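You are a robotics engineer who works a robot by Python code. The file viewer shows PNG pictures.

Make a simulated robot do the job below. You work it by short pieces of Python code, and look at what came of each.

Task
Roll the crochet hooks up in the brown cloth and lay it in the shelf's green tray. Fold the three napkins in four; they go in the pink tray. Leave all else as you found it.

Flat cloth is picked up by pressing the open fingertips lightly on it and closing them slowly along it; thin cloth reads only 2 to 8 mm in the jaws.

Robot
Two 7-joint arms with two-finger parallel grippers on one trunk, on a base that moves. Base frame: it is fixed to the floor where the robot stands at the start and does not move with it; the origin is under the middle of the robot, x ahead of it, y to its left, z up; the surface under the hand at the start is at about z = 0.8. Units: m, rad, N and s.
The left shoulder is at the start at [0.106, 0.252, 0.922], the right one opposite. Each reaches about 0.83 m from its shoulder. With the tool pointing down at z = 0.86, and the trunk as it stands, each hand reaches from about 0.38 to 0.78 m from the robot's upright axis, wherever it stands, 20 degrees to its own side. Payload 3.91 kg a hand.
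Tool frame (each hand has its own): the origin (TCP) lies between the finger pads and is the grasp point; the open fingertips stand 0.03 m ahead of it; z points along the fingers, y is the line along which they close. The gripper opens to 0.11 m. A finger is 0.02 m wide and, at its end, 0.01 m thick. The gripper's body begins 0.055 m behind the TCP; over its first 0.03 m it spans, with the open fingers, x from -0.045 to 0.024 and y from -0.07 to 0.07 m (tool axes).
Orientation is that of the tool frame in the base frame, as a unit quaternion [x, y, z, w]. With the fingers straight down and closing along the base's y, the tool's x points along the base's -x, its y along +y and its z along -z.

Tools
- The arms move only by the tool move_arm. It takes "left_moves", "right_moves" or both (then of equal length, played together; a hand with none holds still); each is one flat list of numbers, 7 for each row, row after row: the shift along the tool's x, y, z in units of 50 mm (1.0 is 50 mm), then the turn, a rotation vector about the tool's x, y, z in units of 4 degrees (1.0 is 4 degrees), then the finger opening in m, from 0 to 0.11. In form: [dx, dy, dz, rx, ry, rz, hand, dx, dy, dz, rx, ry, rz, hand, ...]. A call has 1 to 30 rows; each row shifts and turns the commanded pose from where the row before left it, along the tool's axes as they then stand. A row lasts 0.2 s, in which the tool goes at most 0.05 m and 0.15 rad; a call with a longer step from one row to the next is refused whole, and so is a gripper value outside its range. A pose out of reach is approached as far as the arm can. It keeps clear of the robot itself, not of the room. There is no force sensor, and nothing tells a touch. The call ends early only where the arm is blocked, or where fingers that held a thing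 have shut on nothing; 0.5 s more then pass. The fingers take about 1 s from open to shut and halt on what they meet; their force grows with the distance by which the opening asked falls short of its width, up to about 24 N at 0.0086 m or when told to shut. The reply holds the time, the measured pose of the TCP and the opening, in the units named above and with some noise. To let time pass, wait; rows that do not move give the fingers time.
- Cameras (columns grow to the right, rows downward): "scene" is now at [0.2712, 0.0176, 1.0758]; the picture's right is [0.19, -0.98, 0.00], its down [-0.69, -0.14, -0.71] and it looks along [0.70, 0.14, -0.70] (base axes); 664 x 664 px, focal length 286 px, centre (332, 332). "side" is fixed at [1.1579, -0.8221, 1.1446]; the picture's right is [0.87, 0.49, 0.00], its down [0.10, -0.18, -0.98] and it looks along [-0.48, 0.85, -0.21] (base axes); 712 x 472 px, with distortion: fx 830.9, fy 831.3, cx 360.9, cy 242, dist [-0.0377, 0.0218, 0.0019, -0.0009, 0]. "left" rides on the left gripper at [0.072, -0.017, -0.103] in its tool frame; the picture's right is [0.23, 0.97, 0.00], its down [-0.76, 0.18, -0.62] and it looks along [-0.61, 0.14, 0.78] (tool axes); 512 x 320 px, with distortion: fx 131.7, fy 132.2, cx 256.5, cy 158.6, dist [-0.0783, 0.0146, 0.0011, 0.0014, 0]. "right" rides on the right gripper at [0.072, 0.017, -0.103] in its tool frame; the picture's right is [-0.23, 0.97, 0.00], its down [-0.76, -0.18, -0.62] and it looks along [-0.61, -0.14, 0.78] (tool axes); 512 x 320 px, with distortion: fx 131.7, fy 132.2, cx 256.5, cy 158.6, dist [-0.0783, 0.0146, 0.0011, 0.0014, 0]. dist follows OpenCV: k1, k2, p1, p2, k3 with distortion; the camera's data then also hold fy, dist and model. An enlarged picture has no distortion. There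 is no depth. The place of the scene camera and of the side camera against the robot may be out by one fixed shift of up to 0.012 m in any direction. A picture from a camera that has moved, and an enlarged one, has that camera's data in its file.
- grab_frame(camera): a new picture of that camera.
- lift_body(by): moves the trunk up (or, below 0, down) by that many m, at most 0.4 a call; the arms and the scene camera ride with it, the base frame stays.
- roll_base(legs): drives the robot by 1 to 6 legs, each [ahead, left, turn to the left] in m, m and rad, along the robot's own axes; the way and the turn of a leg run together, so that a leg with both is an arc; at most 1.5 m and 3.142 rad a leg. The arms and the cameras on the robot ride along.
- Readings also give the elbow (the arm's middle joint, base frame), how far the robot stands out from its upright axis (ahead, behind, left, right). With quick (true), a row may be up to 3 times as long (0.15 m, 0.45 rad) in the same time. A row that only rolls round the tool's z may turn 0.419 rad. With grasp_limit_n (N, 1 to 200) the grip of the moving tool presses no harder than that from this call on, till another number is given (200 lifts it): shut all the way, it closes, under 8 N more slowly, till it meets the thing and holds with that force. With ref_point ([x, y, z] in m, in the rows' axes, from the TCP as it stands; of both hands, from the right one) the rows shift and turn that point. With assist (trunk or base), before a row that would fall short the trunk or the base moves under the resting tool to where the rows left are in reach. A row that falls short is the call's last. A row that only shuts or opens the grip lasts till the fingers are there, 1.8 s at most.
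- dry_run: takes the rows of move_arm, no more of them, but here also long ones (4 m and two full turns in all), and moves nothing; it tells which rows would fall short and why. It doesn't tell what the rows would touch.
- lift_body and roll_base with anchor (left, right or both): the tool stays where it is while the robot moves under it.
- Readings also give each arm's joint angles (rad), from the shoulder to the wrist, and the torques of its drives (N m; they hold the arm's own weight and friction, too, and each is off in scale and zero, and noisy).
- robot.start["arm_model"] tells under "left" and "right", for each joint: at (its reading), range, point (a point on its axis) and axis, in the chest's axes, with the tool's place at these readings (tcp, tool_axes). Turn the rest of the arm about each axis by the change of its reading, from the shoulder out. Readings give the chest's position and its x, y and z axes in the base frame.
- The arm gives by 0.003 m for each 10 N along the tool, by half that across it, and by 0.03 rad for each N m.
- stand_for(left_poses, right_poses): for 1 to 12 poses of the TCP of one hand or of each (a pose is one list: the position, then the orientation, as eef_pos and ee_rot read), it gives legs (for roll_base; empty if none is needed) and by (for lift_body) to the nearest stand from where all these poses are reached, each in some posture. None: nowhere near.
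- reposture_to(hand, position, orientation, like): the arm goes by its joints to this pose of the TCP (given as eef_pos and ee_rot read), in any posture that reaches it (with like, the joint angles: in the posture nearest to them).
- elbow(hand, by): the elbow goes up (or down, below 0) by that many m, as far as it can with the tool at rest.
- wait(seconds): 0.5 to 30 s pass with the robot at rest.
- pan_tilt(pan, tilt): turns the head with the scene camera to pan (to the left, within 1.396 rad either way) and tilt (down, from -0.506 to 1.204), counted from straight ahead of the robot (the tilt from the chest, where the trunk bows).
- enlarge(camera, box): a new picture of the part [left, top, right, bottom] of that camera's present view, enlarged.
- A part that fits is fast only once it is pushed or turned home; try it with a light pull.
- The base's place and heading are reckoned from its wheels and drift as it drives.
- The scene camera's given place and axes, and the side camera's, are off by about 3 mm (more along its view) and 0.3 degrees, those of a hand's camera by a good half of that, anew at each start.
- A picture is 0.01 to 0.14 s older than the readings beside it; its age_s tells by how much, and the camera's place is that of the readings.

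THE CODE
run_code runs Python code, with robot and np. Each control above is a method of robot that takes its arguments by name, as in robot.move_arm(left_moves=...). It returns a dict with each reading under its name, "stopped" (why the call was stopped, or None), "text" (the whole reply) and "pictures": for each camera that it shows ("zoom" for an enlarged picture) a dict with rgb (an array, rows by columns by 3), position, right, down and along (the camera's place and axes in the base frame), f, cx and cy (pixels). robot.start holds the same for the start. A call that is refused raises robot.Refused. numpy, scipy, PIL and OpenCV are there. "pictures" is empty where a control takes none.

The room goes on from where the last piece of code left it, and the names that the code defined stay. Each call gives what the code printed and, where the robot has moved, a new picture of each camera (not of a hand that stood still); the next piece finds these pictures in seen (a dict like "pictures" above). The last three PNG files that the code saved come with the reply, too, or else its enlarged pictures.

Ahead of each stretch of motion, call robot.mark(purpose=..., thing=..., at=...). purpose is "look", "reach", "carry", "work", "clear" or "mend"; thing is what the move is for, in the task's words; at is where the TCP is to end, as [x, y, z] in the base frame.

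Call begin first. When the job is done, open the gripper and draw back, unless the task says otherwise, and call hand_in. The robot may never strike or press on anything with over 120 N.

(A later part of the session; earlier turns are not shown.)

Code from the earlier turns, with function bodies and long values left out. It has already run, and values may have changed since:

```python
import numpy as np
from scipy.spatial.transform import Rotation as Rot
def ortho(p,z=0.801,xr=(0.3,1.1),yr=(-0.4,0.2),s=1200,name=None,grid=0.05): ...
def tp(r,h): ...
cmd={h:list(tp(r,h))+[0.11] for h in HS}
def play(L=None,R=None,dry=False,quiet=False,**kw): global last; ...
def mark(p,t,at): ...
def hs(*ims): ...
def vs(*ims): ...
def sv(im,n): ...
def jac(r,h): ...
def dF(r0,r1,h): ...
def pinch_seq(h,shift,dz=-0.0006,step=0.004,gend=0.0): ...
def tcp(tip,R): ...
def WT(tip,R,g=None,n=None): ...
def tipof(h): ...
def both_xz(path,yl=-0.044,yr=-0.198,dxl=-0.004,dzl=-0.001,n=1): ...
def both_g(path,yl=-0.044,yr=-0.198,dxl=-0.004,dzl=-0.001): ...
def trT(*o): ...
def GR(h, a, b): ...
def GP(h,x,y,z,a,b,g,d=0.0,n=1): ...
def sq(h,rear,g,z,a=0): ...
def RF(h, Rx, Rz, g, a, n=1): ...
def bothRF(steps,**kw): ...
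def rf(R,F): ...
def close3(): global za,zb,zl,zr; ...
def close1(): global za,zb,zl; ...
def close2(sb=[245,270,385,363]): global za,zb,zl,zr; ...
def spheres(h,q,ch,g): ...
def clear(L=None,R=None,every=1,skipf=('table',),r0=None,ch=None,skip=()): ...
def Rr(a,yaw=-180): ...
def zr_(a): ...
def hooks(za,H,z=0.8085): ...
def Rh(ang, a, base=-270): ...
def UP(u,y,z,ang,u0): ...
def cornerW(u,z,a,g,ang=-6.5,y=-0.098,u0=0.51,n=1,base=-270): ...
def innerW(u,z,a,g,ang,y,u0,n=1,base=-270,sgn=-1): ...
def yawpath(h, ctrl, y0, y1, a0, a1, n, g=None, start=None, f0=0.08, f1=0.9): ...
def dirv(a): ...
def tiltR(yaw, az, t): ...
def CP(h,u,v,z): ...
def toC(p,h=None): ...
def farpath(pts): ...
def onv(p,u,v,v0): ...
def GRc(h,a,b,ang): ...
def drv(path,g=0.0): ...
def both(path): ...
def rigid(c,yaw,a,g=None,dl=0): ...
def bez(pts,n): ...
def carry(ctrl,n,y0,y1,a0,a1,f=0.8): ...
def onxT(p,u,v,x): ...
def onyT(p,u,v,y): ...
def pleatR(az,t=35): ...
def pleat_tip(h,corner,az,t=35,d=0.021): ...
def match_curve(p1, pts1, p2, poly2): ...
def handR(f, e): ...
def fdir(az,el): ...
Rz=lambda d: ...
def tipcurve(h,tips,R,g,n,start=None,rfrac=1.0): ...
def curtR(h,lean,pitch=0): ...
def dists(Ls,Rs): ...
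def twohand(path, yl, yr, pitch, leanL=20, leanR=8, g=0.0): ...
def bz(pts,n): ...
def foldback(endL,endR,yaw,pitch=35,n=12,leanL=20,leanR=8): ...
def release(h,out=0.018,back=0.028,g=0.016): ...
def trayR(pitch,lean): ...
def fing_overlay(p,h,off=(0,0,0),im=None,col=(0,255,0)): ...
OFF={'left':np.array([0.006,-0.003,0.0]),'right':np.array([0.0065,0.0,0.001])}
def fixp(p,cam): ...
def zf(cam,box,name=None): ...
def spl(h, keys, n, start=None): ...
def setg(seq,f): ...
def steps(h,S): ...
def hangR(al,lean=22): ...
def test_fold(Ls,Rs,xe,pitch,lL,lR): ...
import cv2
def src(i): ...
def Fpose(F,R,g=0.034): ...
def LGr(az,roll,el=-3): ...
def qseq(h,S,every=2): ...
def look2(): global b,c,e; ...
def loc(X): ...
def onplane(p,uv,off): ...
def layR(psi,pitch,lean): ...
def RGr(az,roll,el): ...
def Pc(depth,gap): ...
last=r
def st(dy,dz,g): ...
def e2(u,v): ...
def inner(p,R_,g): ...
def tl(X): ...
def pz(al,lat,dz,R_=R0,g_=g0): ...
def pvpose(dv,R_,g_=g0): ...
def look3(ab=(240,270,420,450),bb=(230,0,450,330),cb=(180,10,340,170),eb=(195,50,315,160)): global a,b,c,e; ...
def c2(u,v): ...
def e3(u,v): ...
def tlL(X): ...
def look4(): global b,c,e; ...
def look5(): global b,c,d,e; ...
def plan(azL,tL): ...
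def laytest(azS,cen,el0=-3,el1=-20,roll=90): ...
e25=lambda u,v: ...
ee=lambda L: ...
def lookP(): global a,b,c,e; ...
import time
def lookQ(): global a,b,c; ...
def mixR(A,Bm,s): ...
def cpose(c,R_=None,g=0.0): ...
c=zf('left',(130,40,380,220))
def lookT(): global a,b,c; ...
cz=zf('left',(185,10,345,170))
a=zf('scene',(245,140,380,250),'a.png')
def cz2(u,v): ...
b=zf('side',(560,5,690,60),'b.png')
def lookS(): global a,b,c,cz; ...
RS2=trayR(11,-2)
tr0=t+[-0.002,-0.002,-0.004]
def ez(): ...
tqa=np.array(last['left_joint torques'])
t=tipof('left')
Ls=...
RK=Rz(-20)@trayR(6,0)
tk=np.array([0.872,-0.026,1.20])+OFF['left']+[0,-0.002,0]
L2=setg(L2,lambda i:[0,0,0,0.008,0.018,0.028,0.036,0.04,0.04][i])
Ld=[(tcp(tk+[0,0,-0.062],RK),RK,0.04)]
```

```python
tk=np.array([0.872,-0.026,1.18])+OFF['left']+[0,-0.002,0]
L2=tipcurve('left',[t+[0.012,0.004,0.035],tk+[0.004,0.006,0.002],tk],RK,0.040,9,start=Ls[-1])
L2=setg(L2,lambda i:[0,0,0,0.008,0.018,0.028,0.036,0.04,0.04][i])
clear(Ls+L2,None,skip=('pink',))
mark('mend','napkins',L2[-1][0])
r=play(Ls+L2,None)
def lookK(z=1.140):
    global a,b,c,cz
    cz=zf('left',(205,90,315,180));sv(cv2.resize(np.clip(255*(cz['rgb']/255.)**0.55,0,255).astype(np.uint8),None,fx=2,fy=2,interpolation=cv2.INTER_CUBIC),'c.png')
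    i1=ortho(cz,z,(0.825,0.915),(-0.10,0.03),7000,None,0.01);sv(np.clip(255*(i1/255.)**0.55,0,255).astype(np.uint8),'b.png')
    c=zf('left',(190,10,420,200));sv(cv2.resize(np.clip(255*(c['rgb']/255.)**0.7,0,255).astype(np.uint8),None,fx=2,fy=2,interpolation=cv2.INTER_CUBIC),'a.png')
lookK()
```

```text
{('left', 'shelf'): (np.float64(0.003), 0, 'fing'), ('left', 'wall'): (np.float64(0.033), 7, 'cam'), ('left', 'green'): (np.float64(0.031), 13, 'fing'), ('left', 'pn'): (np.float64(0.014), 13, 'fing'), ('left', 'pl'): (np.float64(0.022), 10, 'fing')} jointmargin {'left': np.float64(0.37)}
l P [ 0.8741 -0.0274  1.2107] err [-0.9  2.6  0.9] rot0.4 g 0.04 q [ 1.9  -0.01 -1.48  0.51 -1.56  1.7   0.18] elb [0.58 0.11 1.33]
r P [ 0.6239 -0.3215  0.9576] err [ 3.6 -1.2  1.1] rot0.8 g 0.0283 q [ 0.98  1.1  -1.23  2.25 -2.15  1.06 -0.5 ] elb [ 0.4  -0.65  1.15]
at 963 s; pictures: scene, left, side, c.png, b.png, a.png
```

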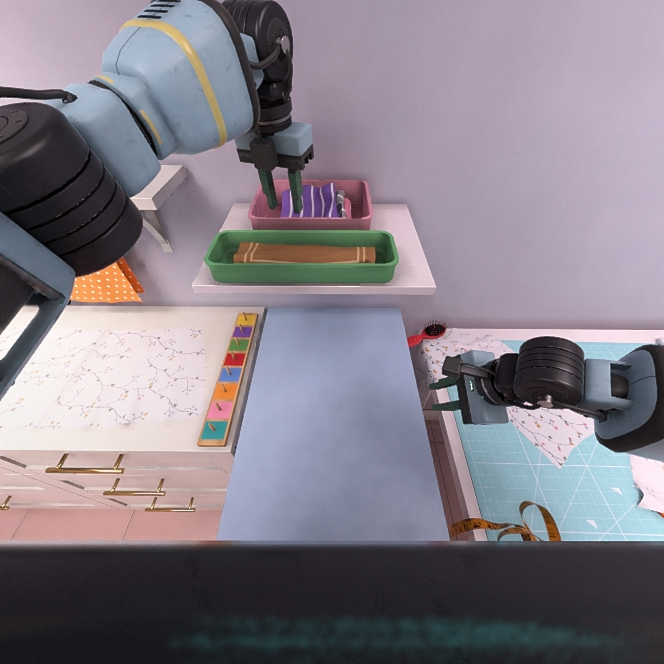

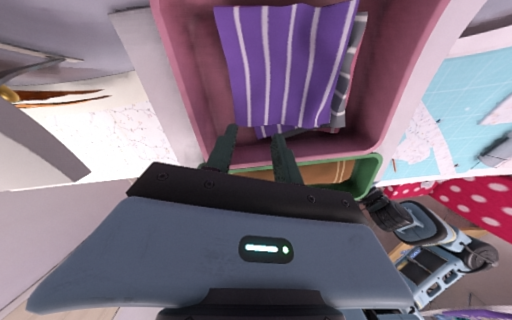

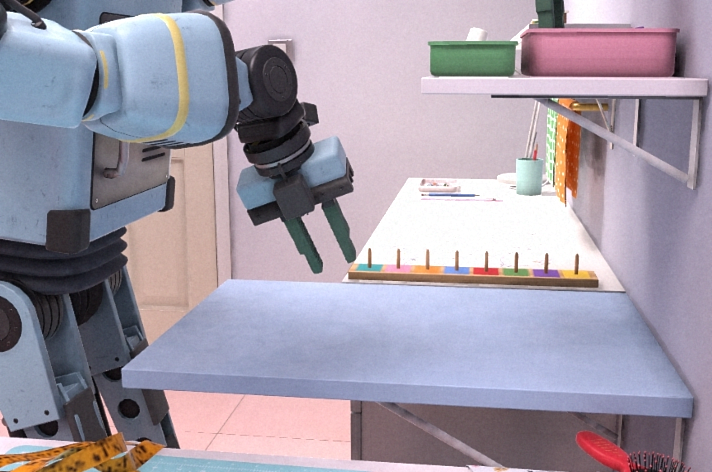

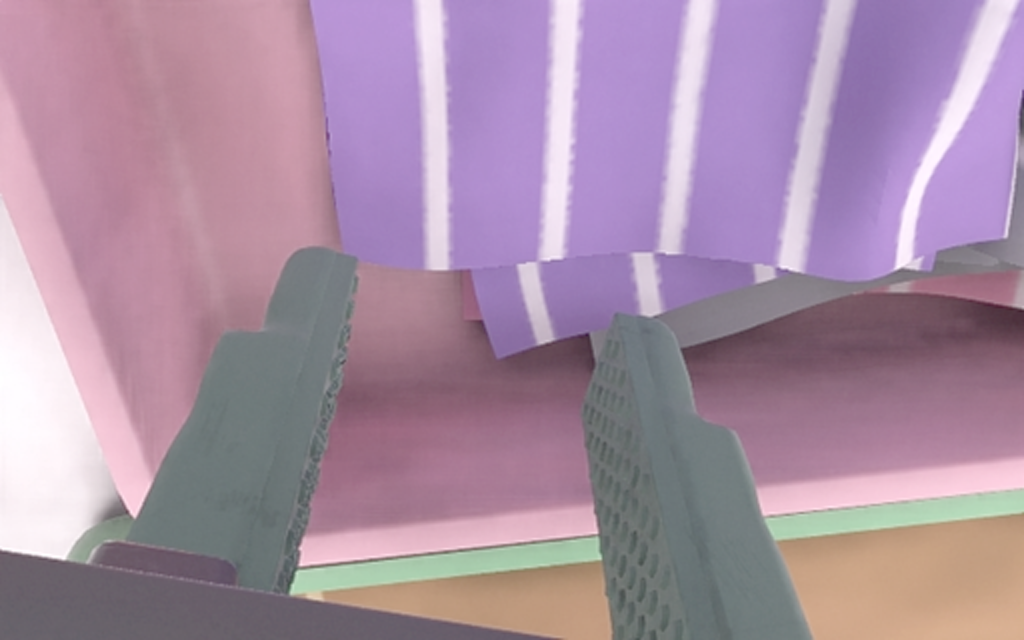

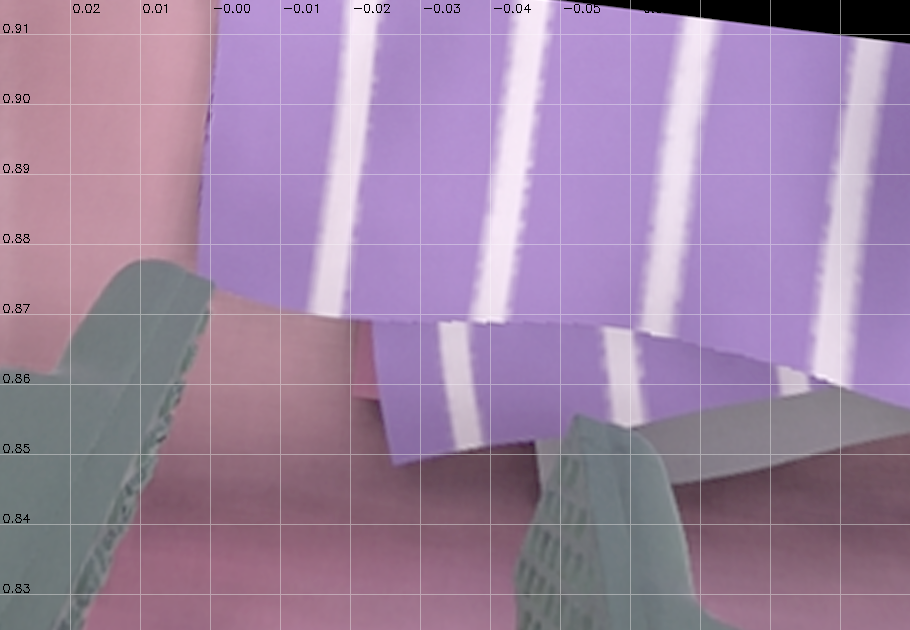

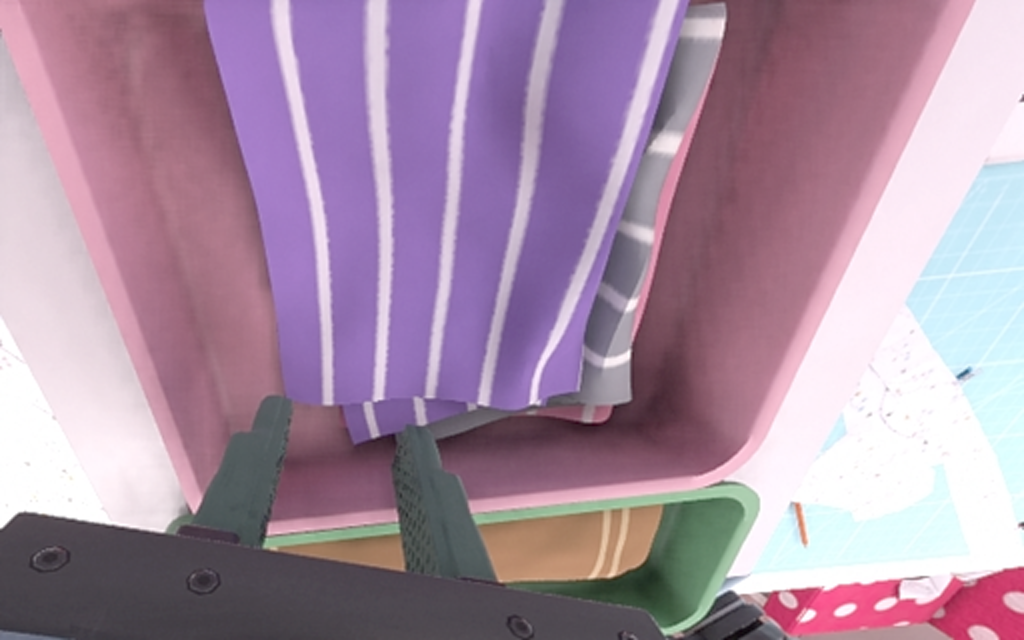

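```python
RK=Rz(-24)@trayR(5,0)
tk=np.array([0.869,-0.033,1.1375])+OFF['left']+[0.0009,-0.0026,0]
Ls=tipcurve('left',[tk+[0.002,0,0.03],tk+[0,0,0.008]],RK,0.045,6)+[(tcp(tk+[0,0,dz_],RK),RK,0.045) for dz_ in (0.004,0.0015,0)]
clear(Ls,None,skip=('pink',))
r=play(Ls,None);tqb=np.array(last['left_joint torques']);print(np.round(tqb,2));lookK()
```

```text
{('left', 'shelf'): (np.float64(0.005), 8, 'fing'), ('left', 'green'): (np.float64(0.022), 5, 'fing'), ('left', 'pn'): (np.float64(0.005), 8, 'fing'), ('left', 'pl'): (np.float64(0.029), 8, 'body')} jointmargin {'left': np.float64(0.34)}
l P [ 0.8727 -0.0351  1.1684] err [-0.8  2.4  1. ] rot0.6 g 0.0451 q [ 1.83  0.01 -1.49  0.58 -1.57  1.65  0.16] elb [0.59 0.11 1.31]
r P [ 0.624  -0.3219  0.9574] err [ 3.6 -1.6  0.9] rot0.8 g 0.0283 q [ 0.98  1.1  -1.23  2.25 -2.15  1.06 -0.5 ] elb [ 0.4  -0.65  1.15]
[21.67  0.8   4.19  0.09  0.06 -0.07 -0.11]
at 965 s; pictures: scene, left, side, c.png, b.png, a.png
```

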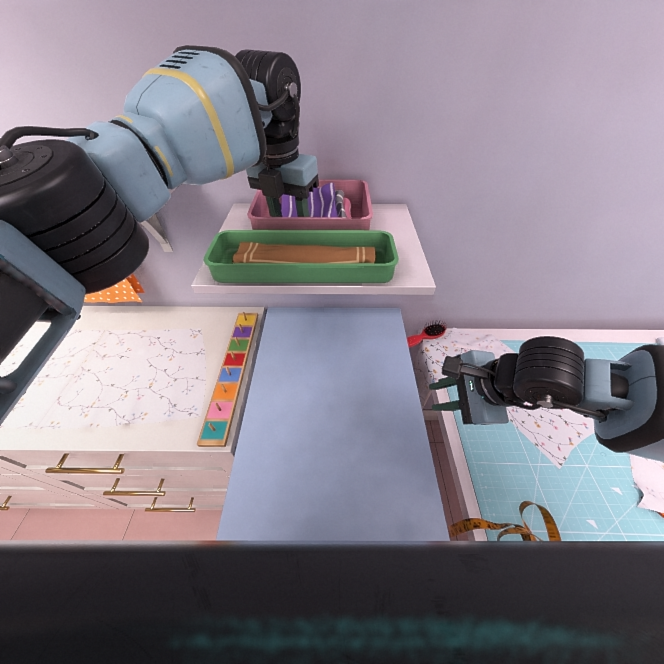

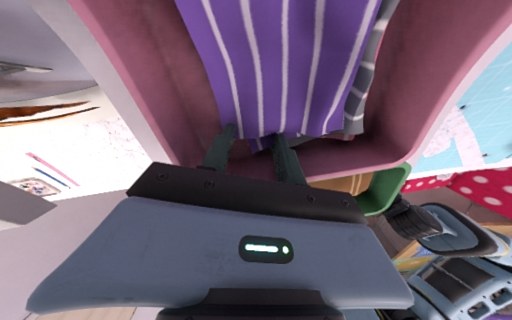

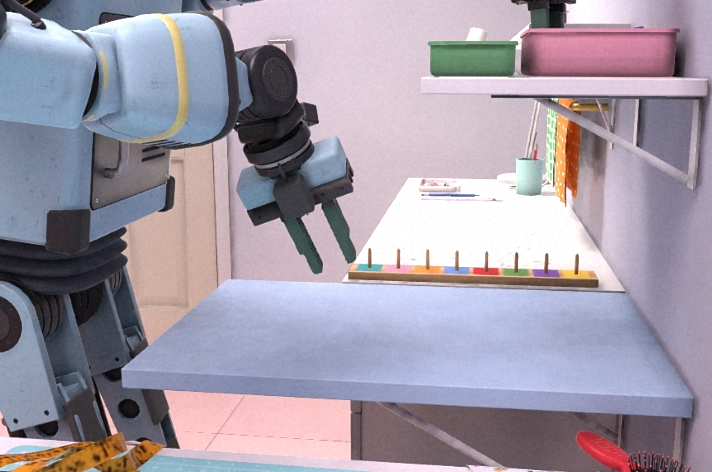

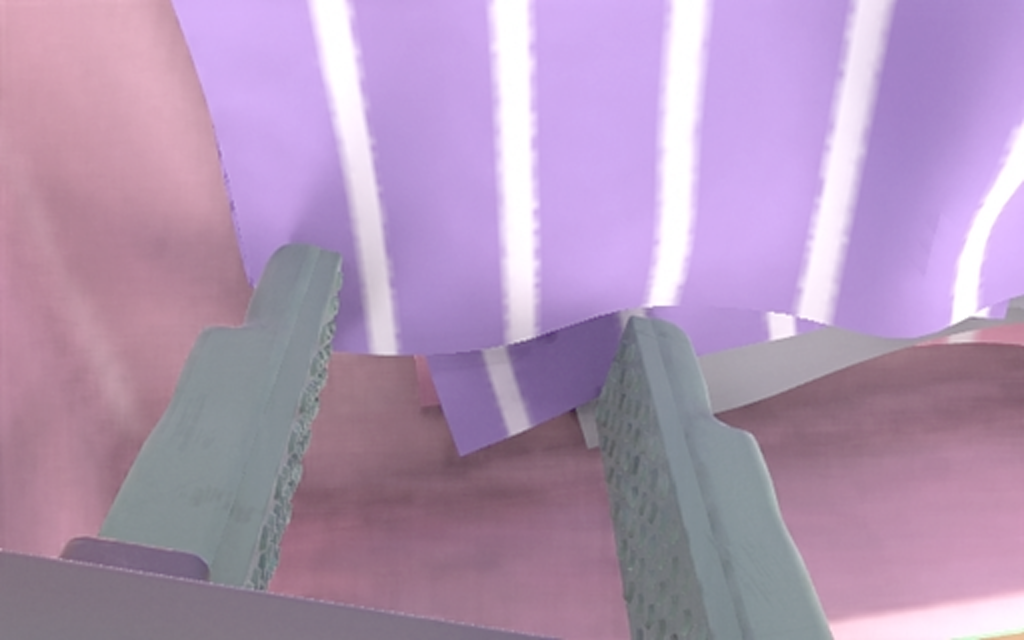

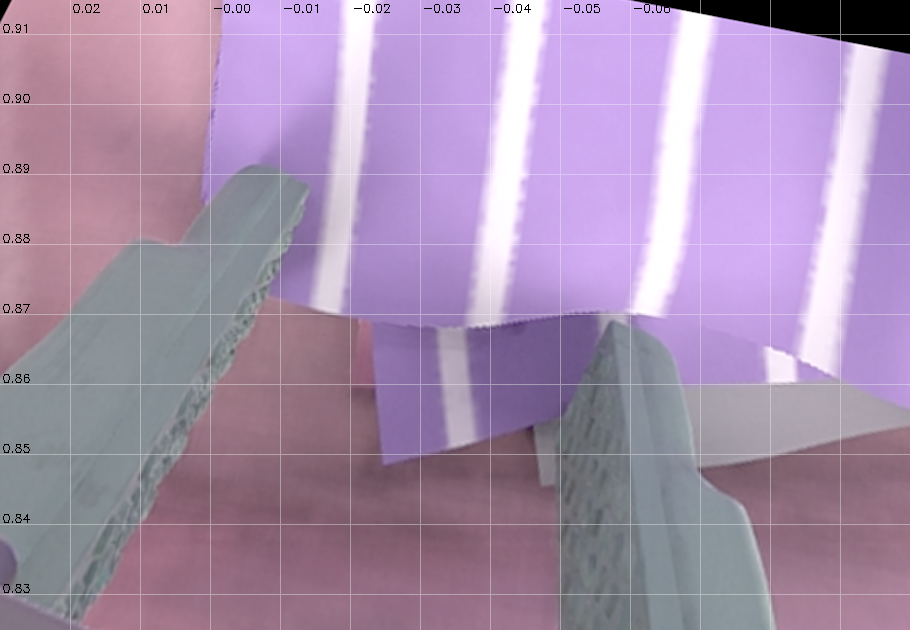

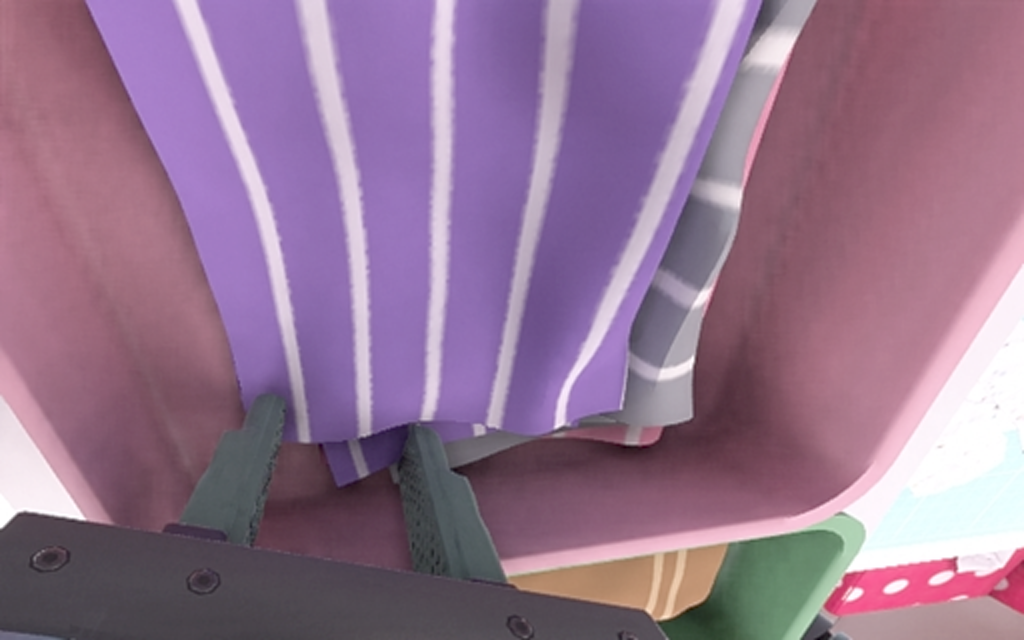

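```python
Ls=[(tcp(tk+[0,0,dz_],RK),RK,0.045) for dz_ in (-0.0015,-0.003,-0.0035)]
Ls+=[(tcp(tk+[0,0,-0.0035],RK),RK,g_) for g_ in (0.0415,0.038,0.0345,0.0345)]
mark('mend','napkins',Ls[-1][0])
r=play(Ls,None);print(np.round(np.array(last['left_joint torques'])-tqb,2));lookK()
```

```text
l P [ 0.8725 -0.035   1.1663] err [-1.   2.5  2.4] rot0.5 g 0.0333 q [ 1.82  0.02 -1.49  0.6  -1.57  1.64  0.17] elb [0.59 0.12 1.31]
r P [ 0.6237 -0.3217  0.9574] err [ 3.4 -1.4  0.9] rot0.7 g 0.0283 q [ 0.98  1.1  -1.23  2.25 -2.15  1.06 -0.5 ] elb [ 0.4  -0.65  1.15]
[-2.1   0.13 -0.78 -0.16 -0.13  0.02  0.01]
at 967 s; pictures: scene, left, side, c.png, b.png, a.png
```

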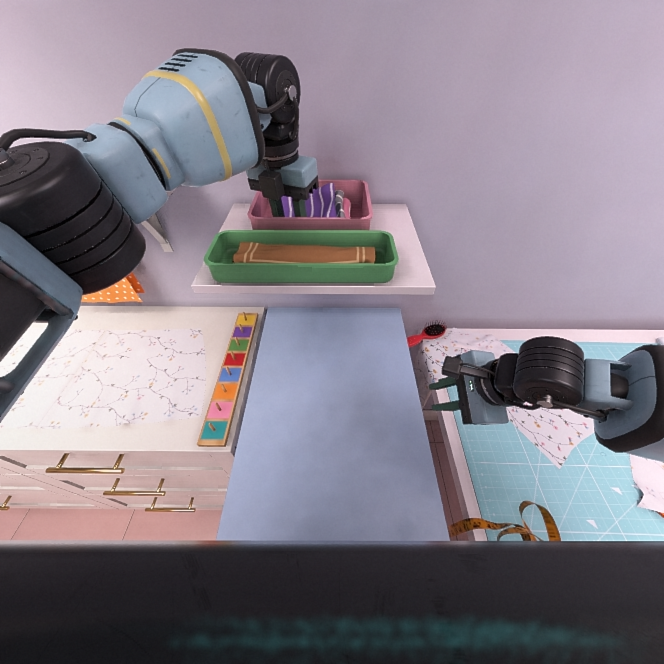

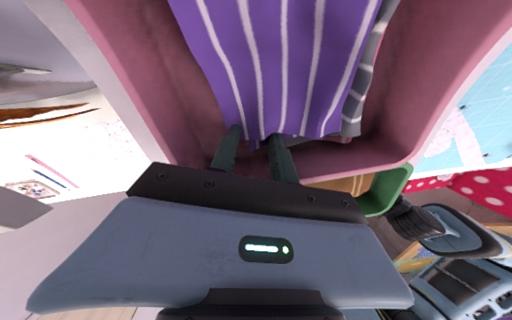

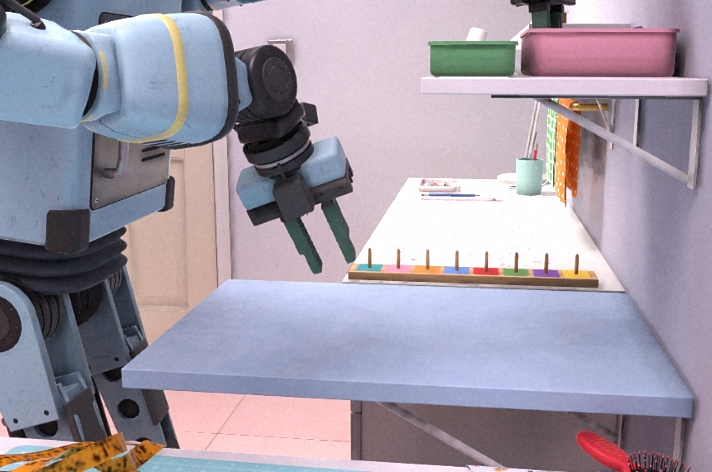

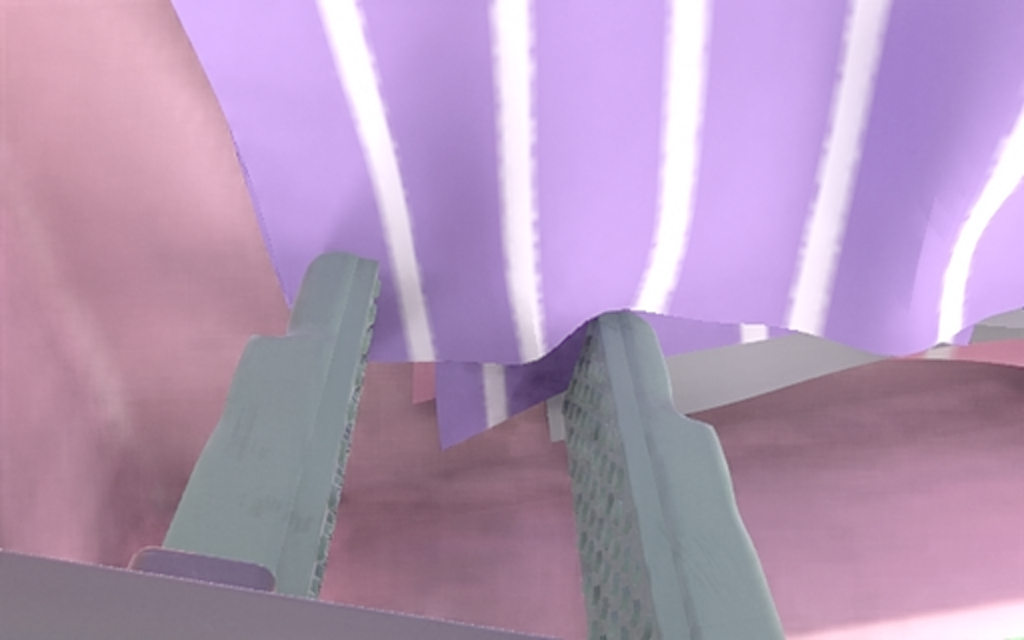

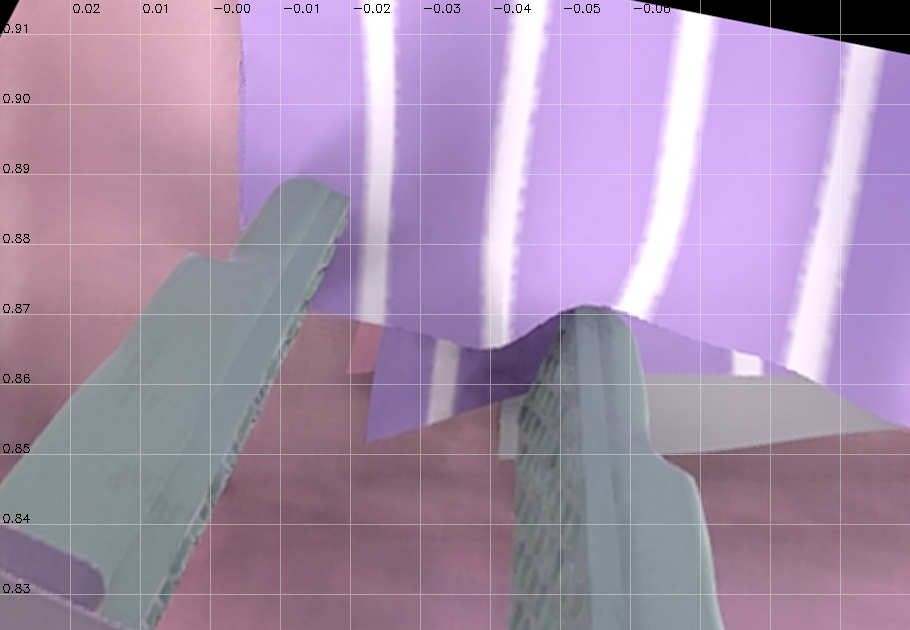

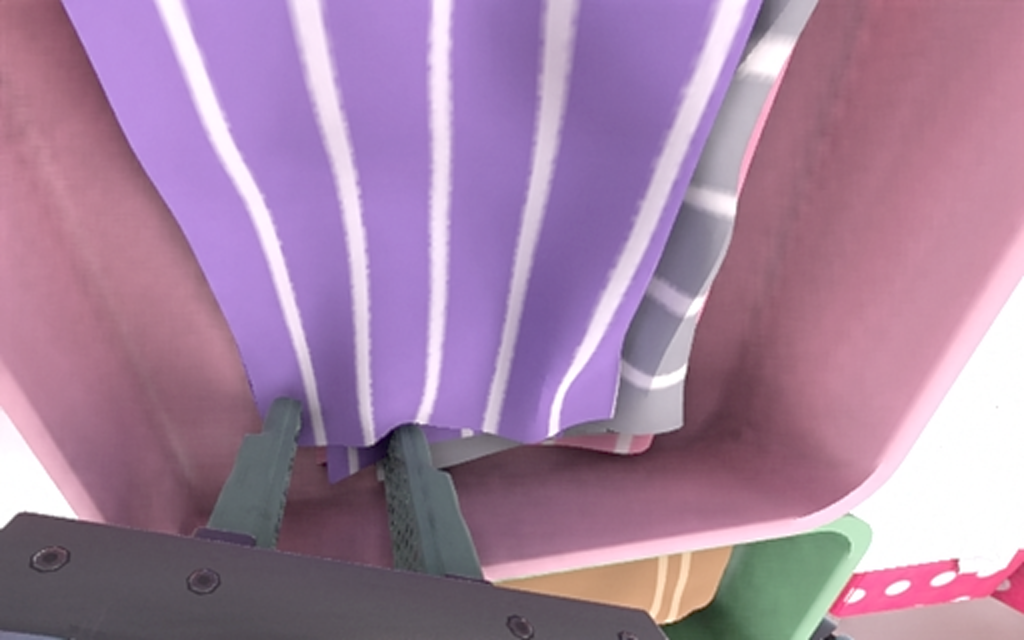

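```python
Ls=[(tcp(tk+[0,0,-0.0033],RK),RK,g_) for g_ in (0.031,0.0275,0.0275)]
r=play(Ls,None);print(np.round(np.array(last['left_joint torques'])-tqb,2));lookK()
```

```text
l P [ 0.8724 -0.0355  1.1669] err [-1.1  2.   2.8] rot0.4 g 0.0272 q [ 1.83  0.01 -1.49  0.59 -1.57  1.65  0.16] elb [0.59 0.11 1.31]
r P [ 0.624  -0.3217  0.9577] err [ 3.6 -1.4  1.2] rot0.8 g 0.0283 q [ 0.98  1.1  -1.23  2.25 -2.15  1.06 -0.5 ] elb [ 0.4  -0.65  1.15]
[-1.78 -0.53 -0.42 -0.09  0.08 -0.05  0.  ]
at 968 s; pictures: scene, left, side, c.png, b.png, a.png
```

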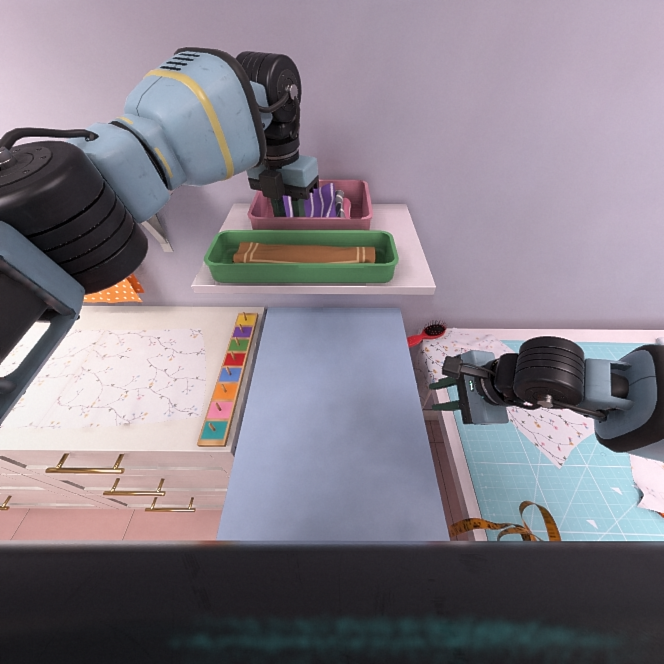

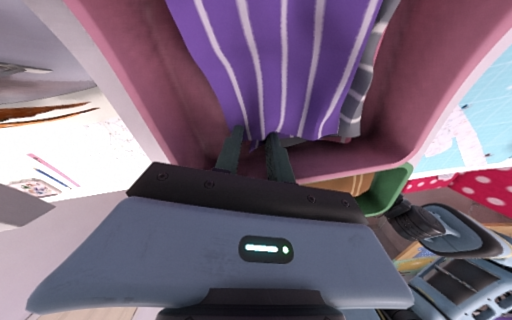

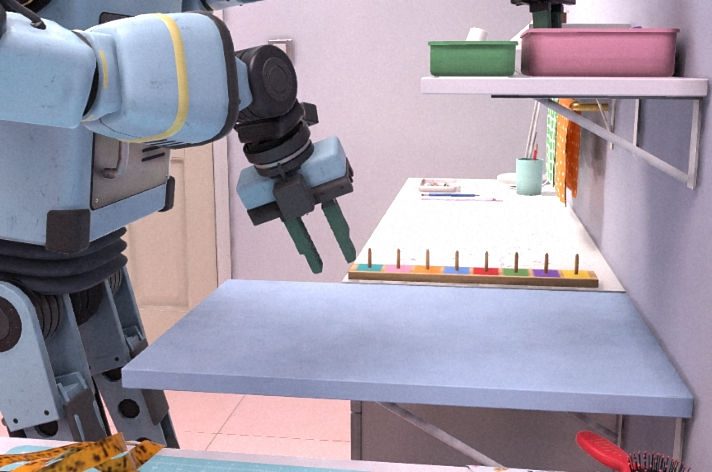

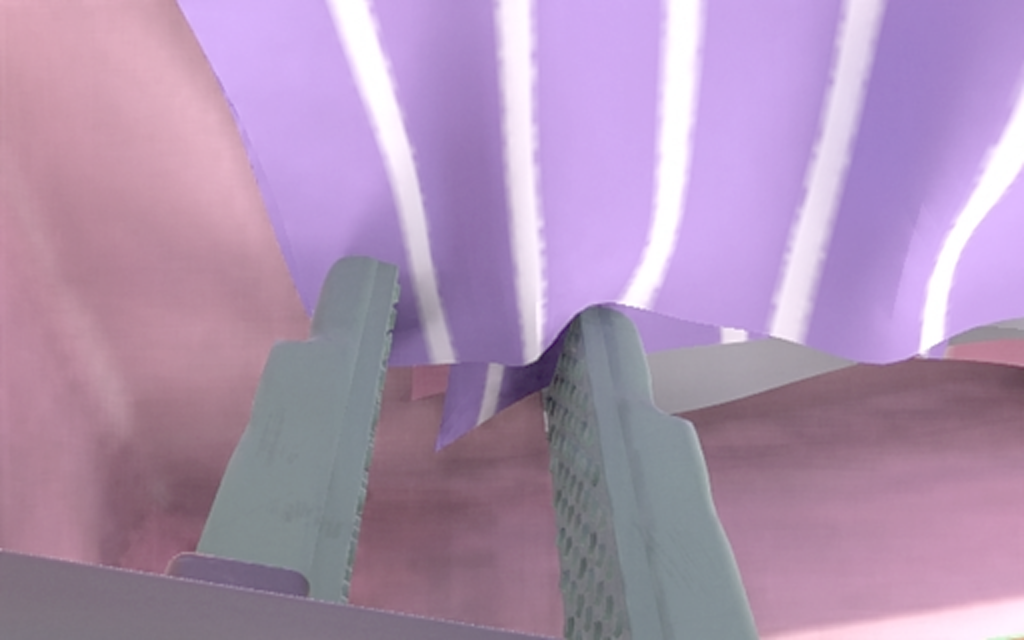

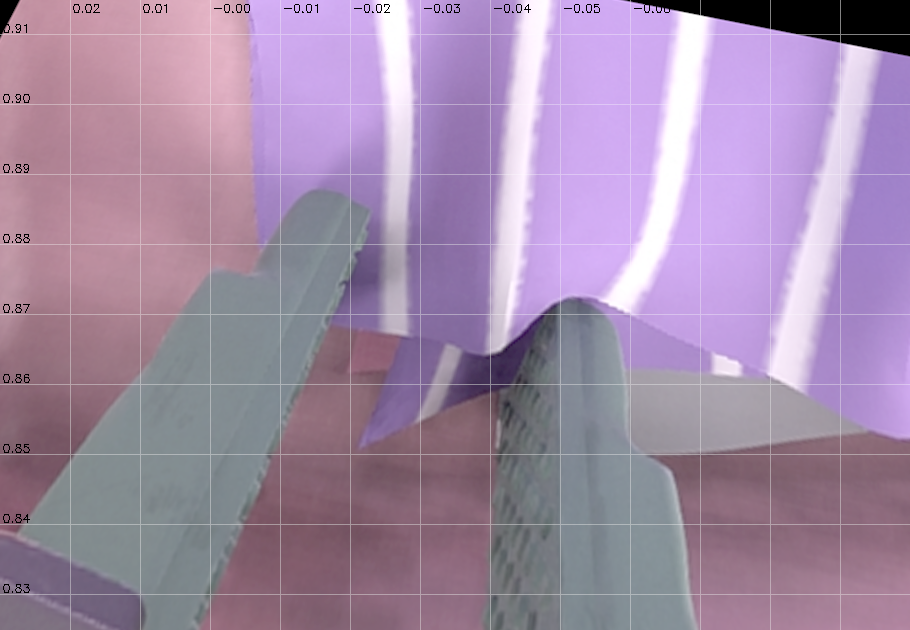

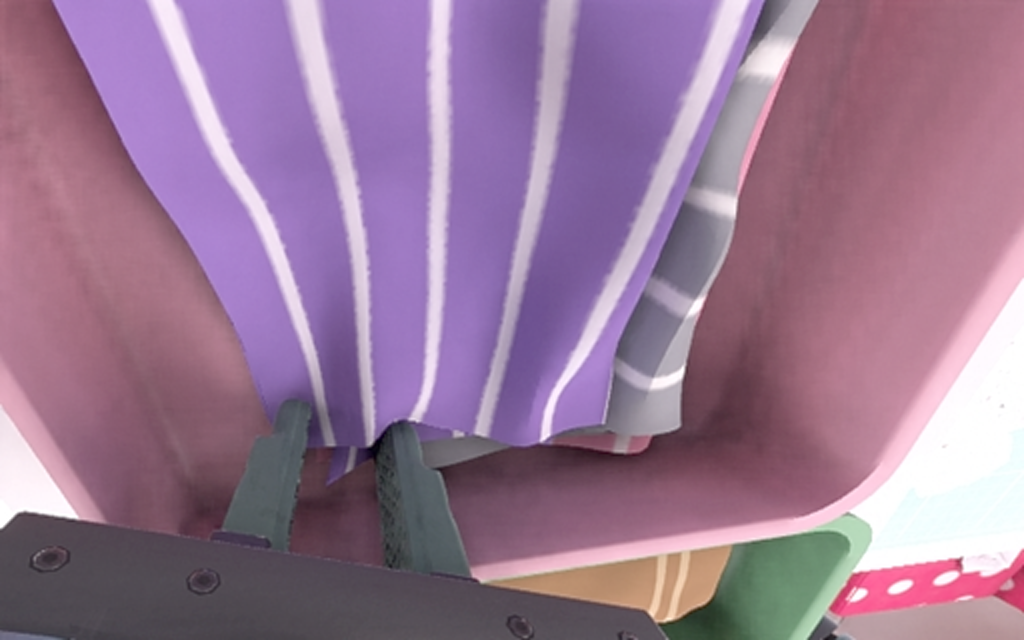

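```python
P0,R0,g0=cmd['left']
pa=np.array([0,-(g0/2+0.005),0.03]);A0=P0+R0@pa
def aboutA(ang,d_):
    R_=R0@Rot.from_euler('x',ang,degrees=True).as_matrix();return (A0+np.array(d_)-R_@pa,R_,g0)
sg=1 if (aboutA(5,[0,0,0])[0]+aboutA(5,[0,0,0])[1]@[0,g0/2,0.03])[2]>(P0+R0@[0,g0/2,0.03])[2] else -1
Ls=[aboutA(sg*3,[0,0,0.0008]),aboutA(sg*7,[0,0,0.0012]),aboutA(sg*10,[0,0,0.0016]),aboutA(sg*10,[0,0,0.005]),aboutA(sg*8,[0,0,0.014])]
tl_=Ls[-1][0]+0.03*Ls[-1][1][:,2]
Ls+=tipcurve('left',[tl_+[0,0,0.04],(0.868,-0.04,1.225),(0.85,-0.045,1.235)],Rz(-10)@trayR(14,0),0.04,8,start=Ls[-1])
steps('left',Ls);clear(Ls,None,skip=('pink',));play(Ls,None,dry=True)
```

```text
left max step 0.014 rot 0.07
{('left', 'shelf'): (np.float64(0.003), 1, 'fing'), ('left', 'wall'): (np.float64(0.036), 2, 'cam'), ('left', 'green'): (np.float64(0.026), 0, 'fing'), ('left', 'pn'): (np.float64(0.01), 0, 'fing'), ('left', 'pl'): (np.float64(0.018), 2, 'body')} jointmargin {'left': np.float64(0.38)}
13 rows: every row is in reach
at 968 s; pictures: scene, side
```

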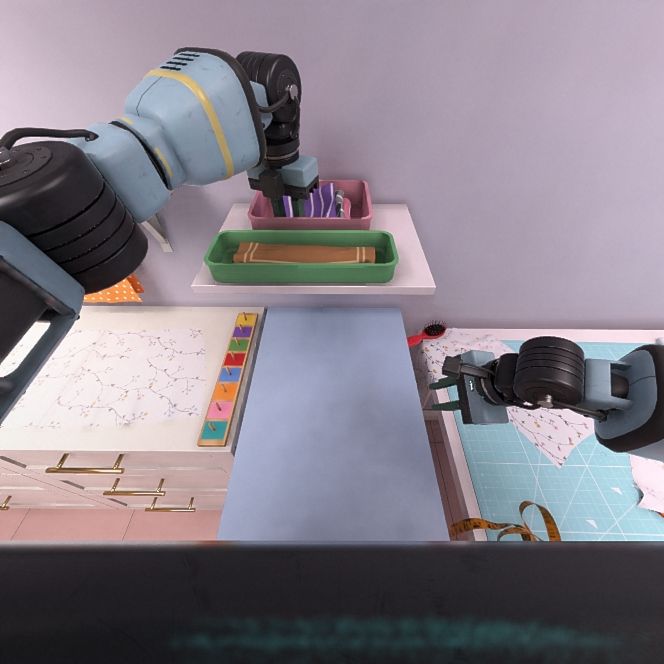

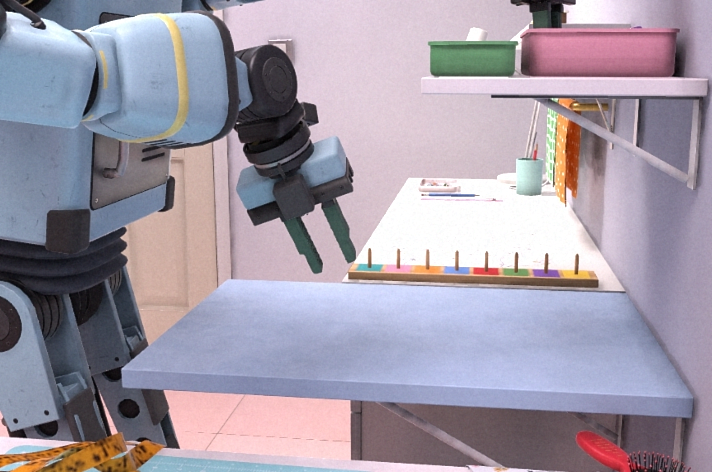

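```python
mark('clear','napkins',Ls[-1][0])
r=play(Ls,None)
cz=zf('left',(185,0,365,170));sv(cv2.resize(np.clip(255*(cz['rgb']/255.)**0.7,0,255).astype(np.uint8),None,fx=2,fy=2,interpolation=cv2.INTER_CUBIC),'c.png')
c=zf('left',(215,70,335,145))
i1=ortho(c,1.140,(0.825,0.925),(-0.15,0.03),5500,None,0.01);sv(np.clip(255*(i1/255.)**0.6,0,255).astype(np.uint8),'b.png')
a=zf('scene',(245,140,380,250),'a.png')
```

```text
l P [ 0.8427 -0.0416  1.2658] err [-0.1  2.2  1.7] rot0.2 g 0.0386 q [ 1.98  0.15 -1.46  0.95 -1.57  1.67  0.62] elb [0.58 0.16 1.36]
r P [ 0.6241 -0.3219  0.9574] err [ 3.7 -1.6  0.9] rot0.8 g 0.0283 q [ 0.98  1.1  -1.23  2.25 -2.15  1.06 -0.5 ] elb [ 0.4  -0.65  1.15]
at 971 s; pictures: scene, left, side, c.png, b.png, a.png
```

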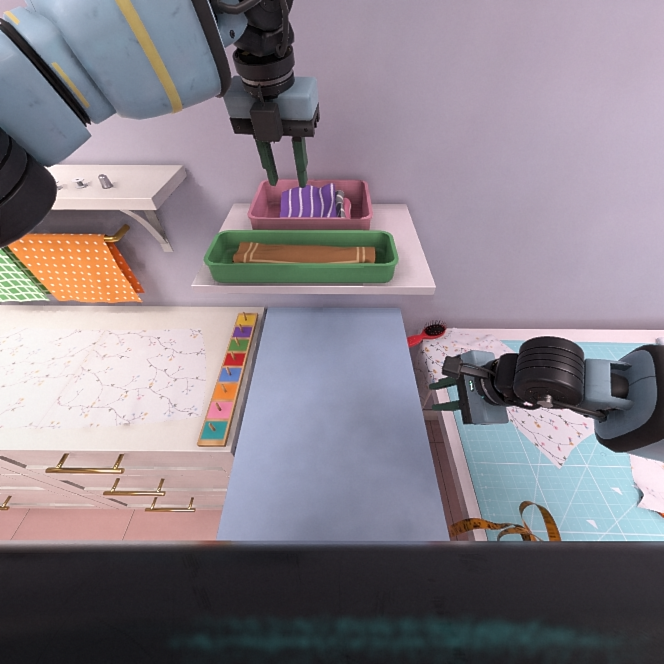

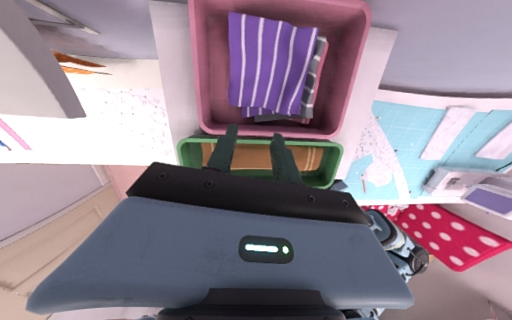

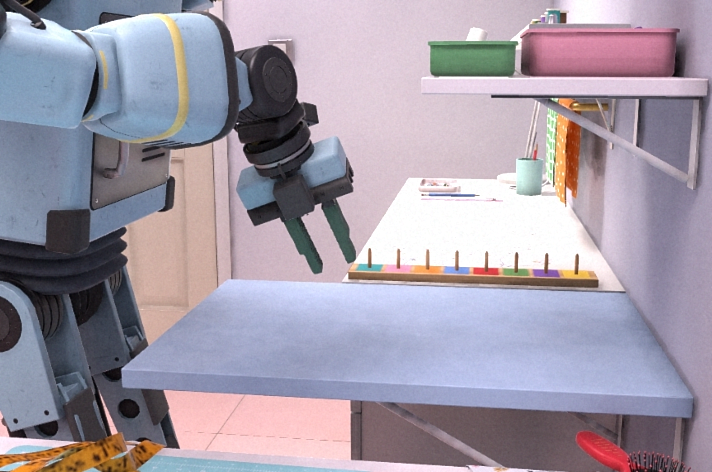

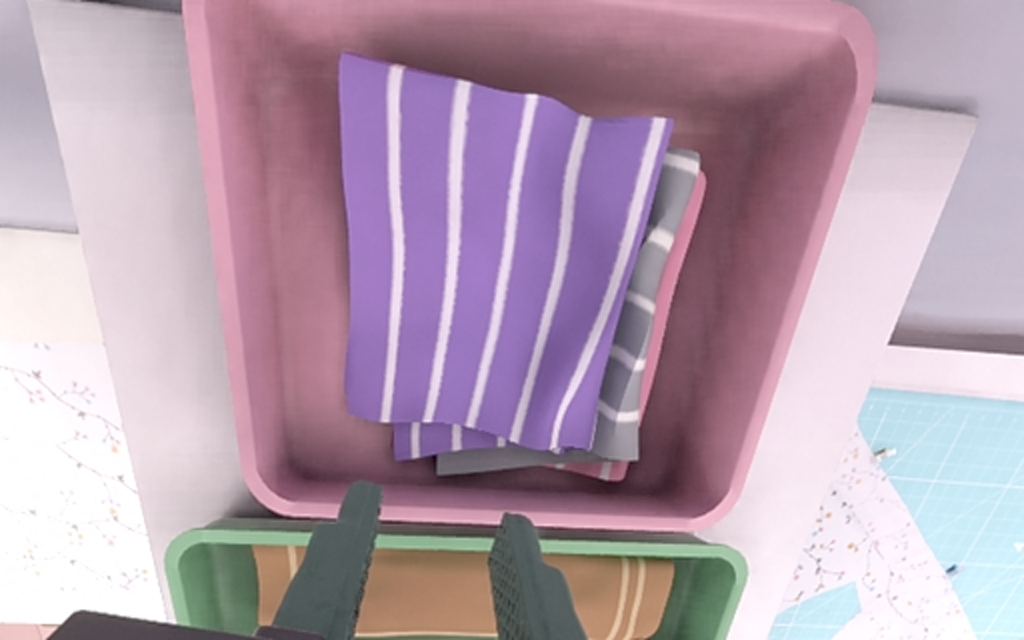

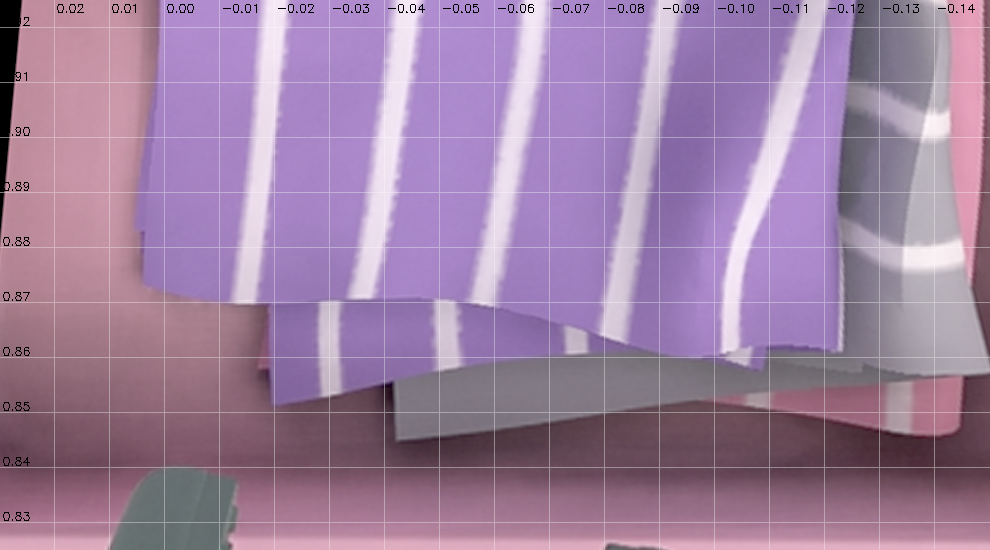

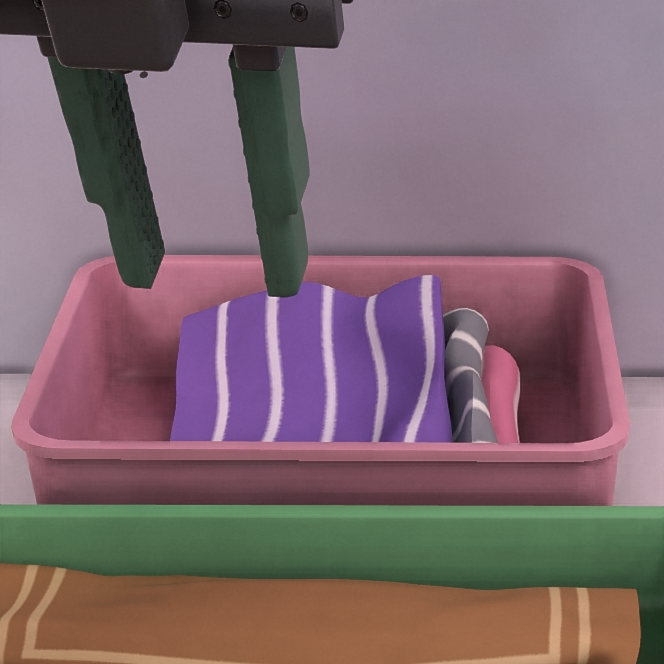

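```python
Ls=tipcurve('left',[(0.78,-0.04,1.25),(0.70,0.0,1.25),(0.64,0.04,1.23)],trayR(30,0),0.09,11)
Rs=[(cmd['right'][0],cmd['right'][1],min(0.09,0.03+0.012*(i+1))) for i in range(11)]
steps('left',Ls);clear(Ls,Rs,skip=('pink',))
mark('clear','napkins',Ls[-1][0])
r=play(Ls,Rs);time.sleep(1.0)
c=zf('left',(190,0,400,110));sv(cv2.resize(np.clip(255*(c['rgb']/255.)**0.85,0,255).astype(np.uint8),None,fx=2,fy=2,interpolation=cv2.INTER_CUBIC),'c.png')
a=zf('scene',(190,150,440,320),'a.png')
st=robot.start['pictures'] if 'pictures' in robot.start else None
sv(vs(st['side']['rgb'],robot.grab_frame(camera='side')['pictures']['side']['rgb']),'b.png')
```

```text
left max step 0.026 rot 0.036
{} jointmargin {'left': np.float64(0.26), 'right': np.float64(0.25)}
l P [0.6247 0.0424 1.2581] err [-0.3  2.4  2.1] rot0.2 g 0.0904 q [ 2.07  0.74 -1.38  2.25 -1.6   1.7   1.5 ] elb [0.5  0.34 1.36]
r P [ 0.6244 -0.3223  0.9577] err [ 4.  -2.   1.2] rot0.7 g 0.0896 q [ 0.98  1.1  -1.23  2.25 -2.15  1.06 -0.5 ] elb [ 0.4  -0.65  1.15]
at 974 s; pictures: scene, right, left, side, c.png, a.png, b.png
```

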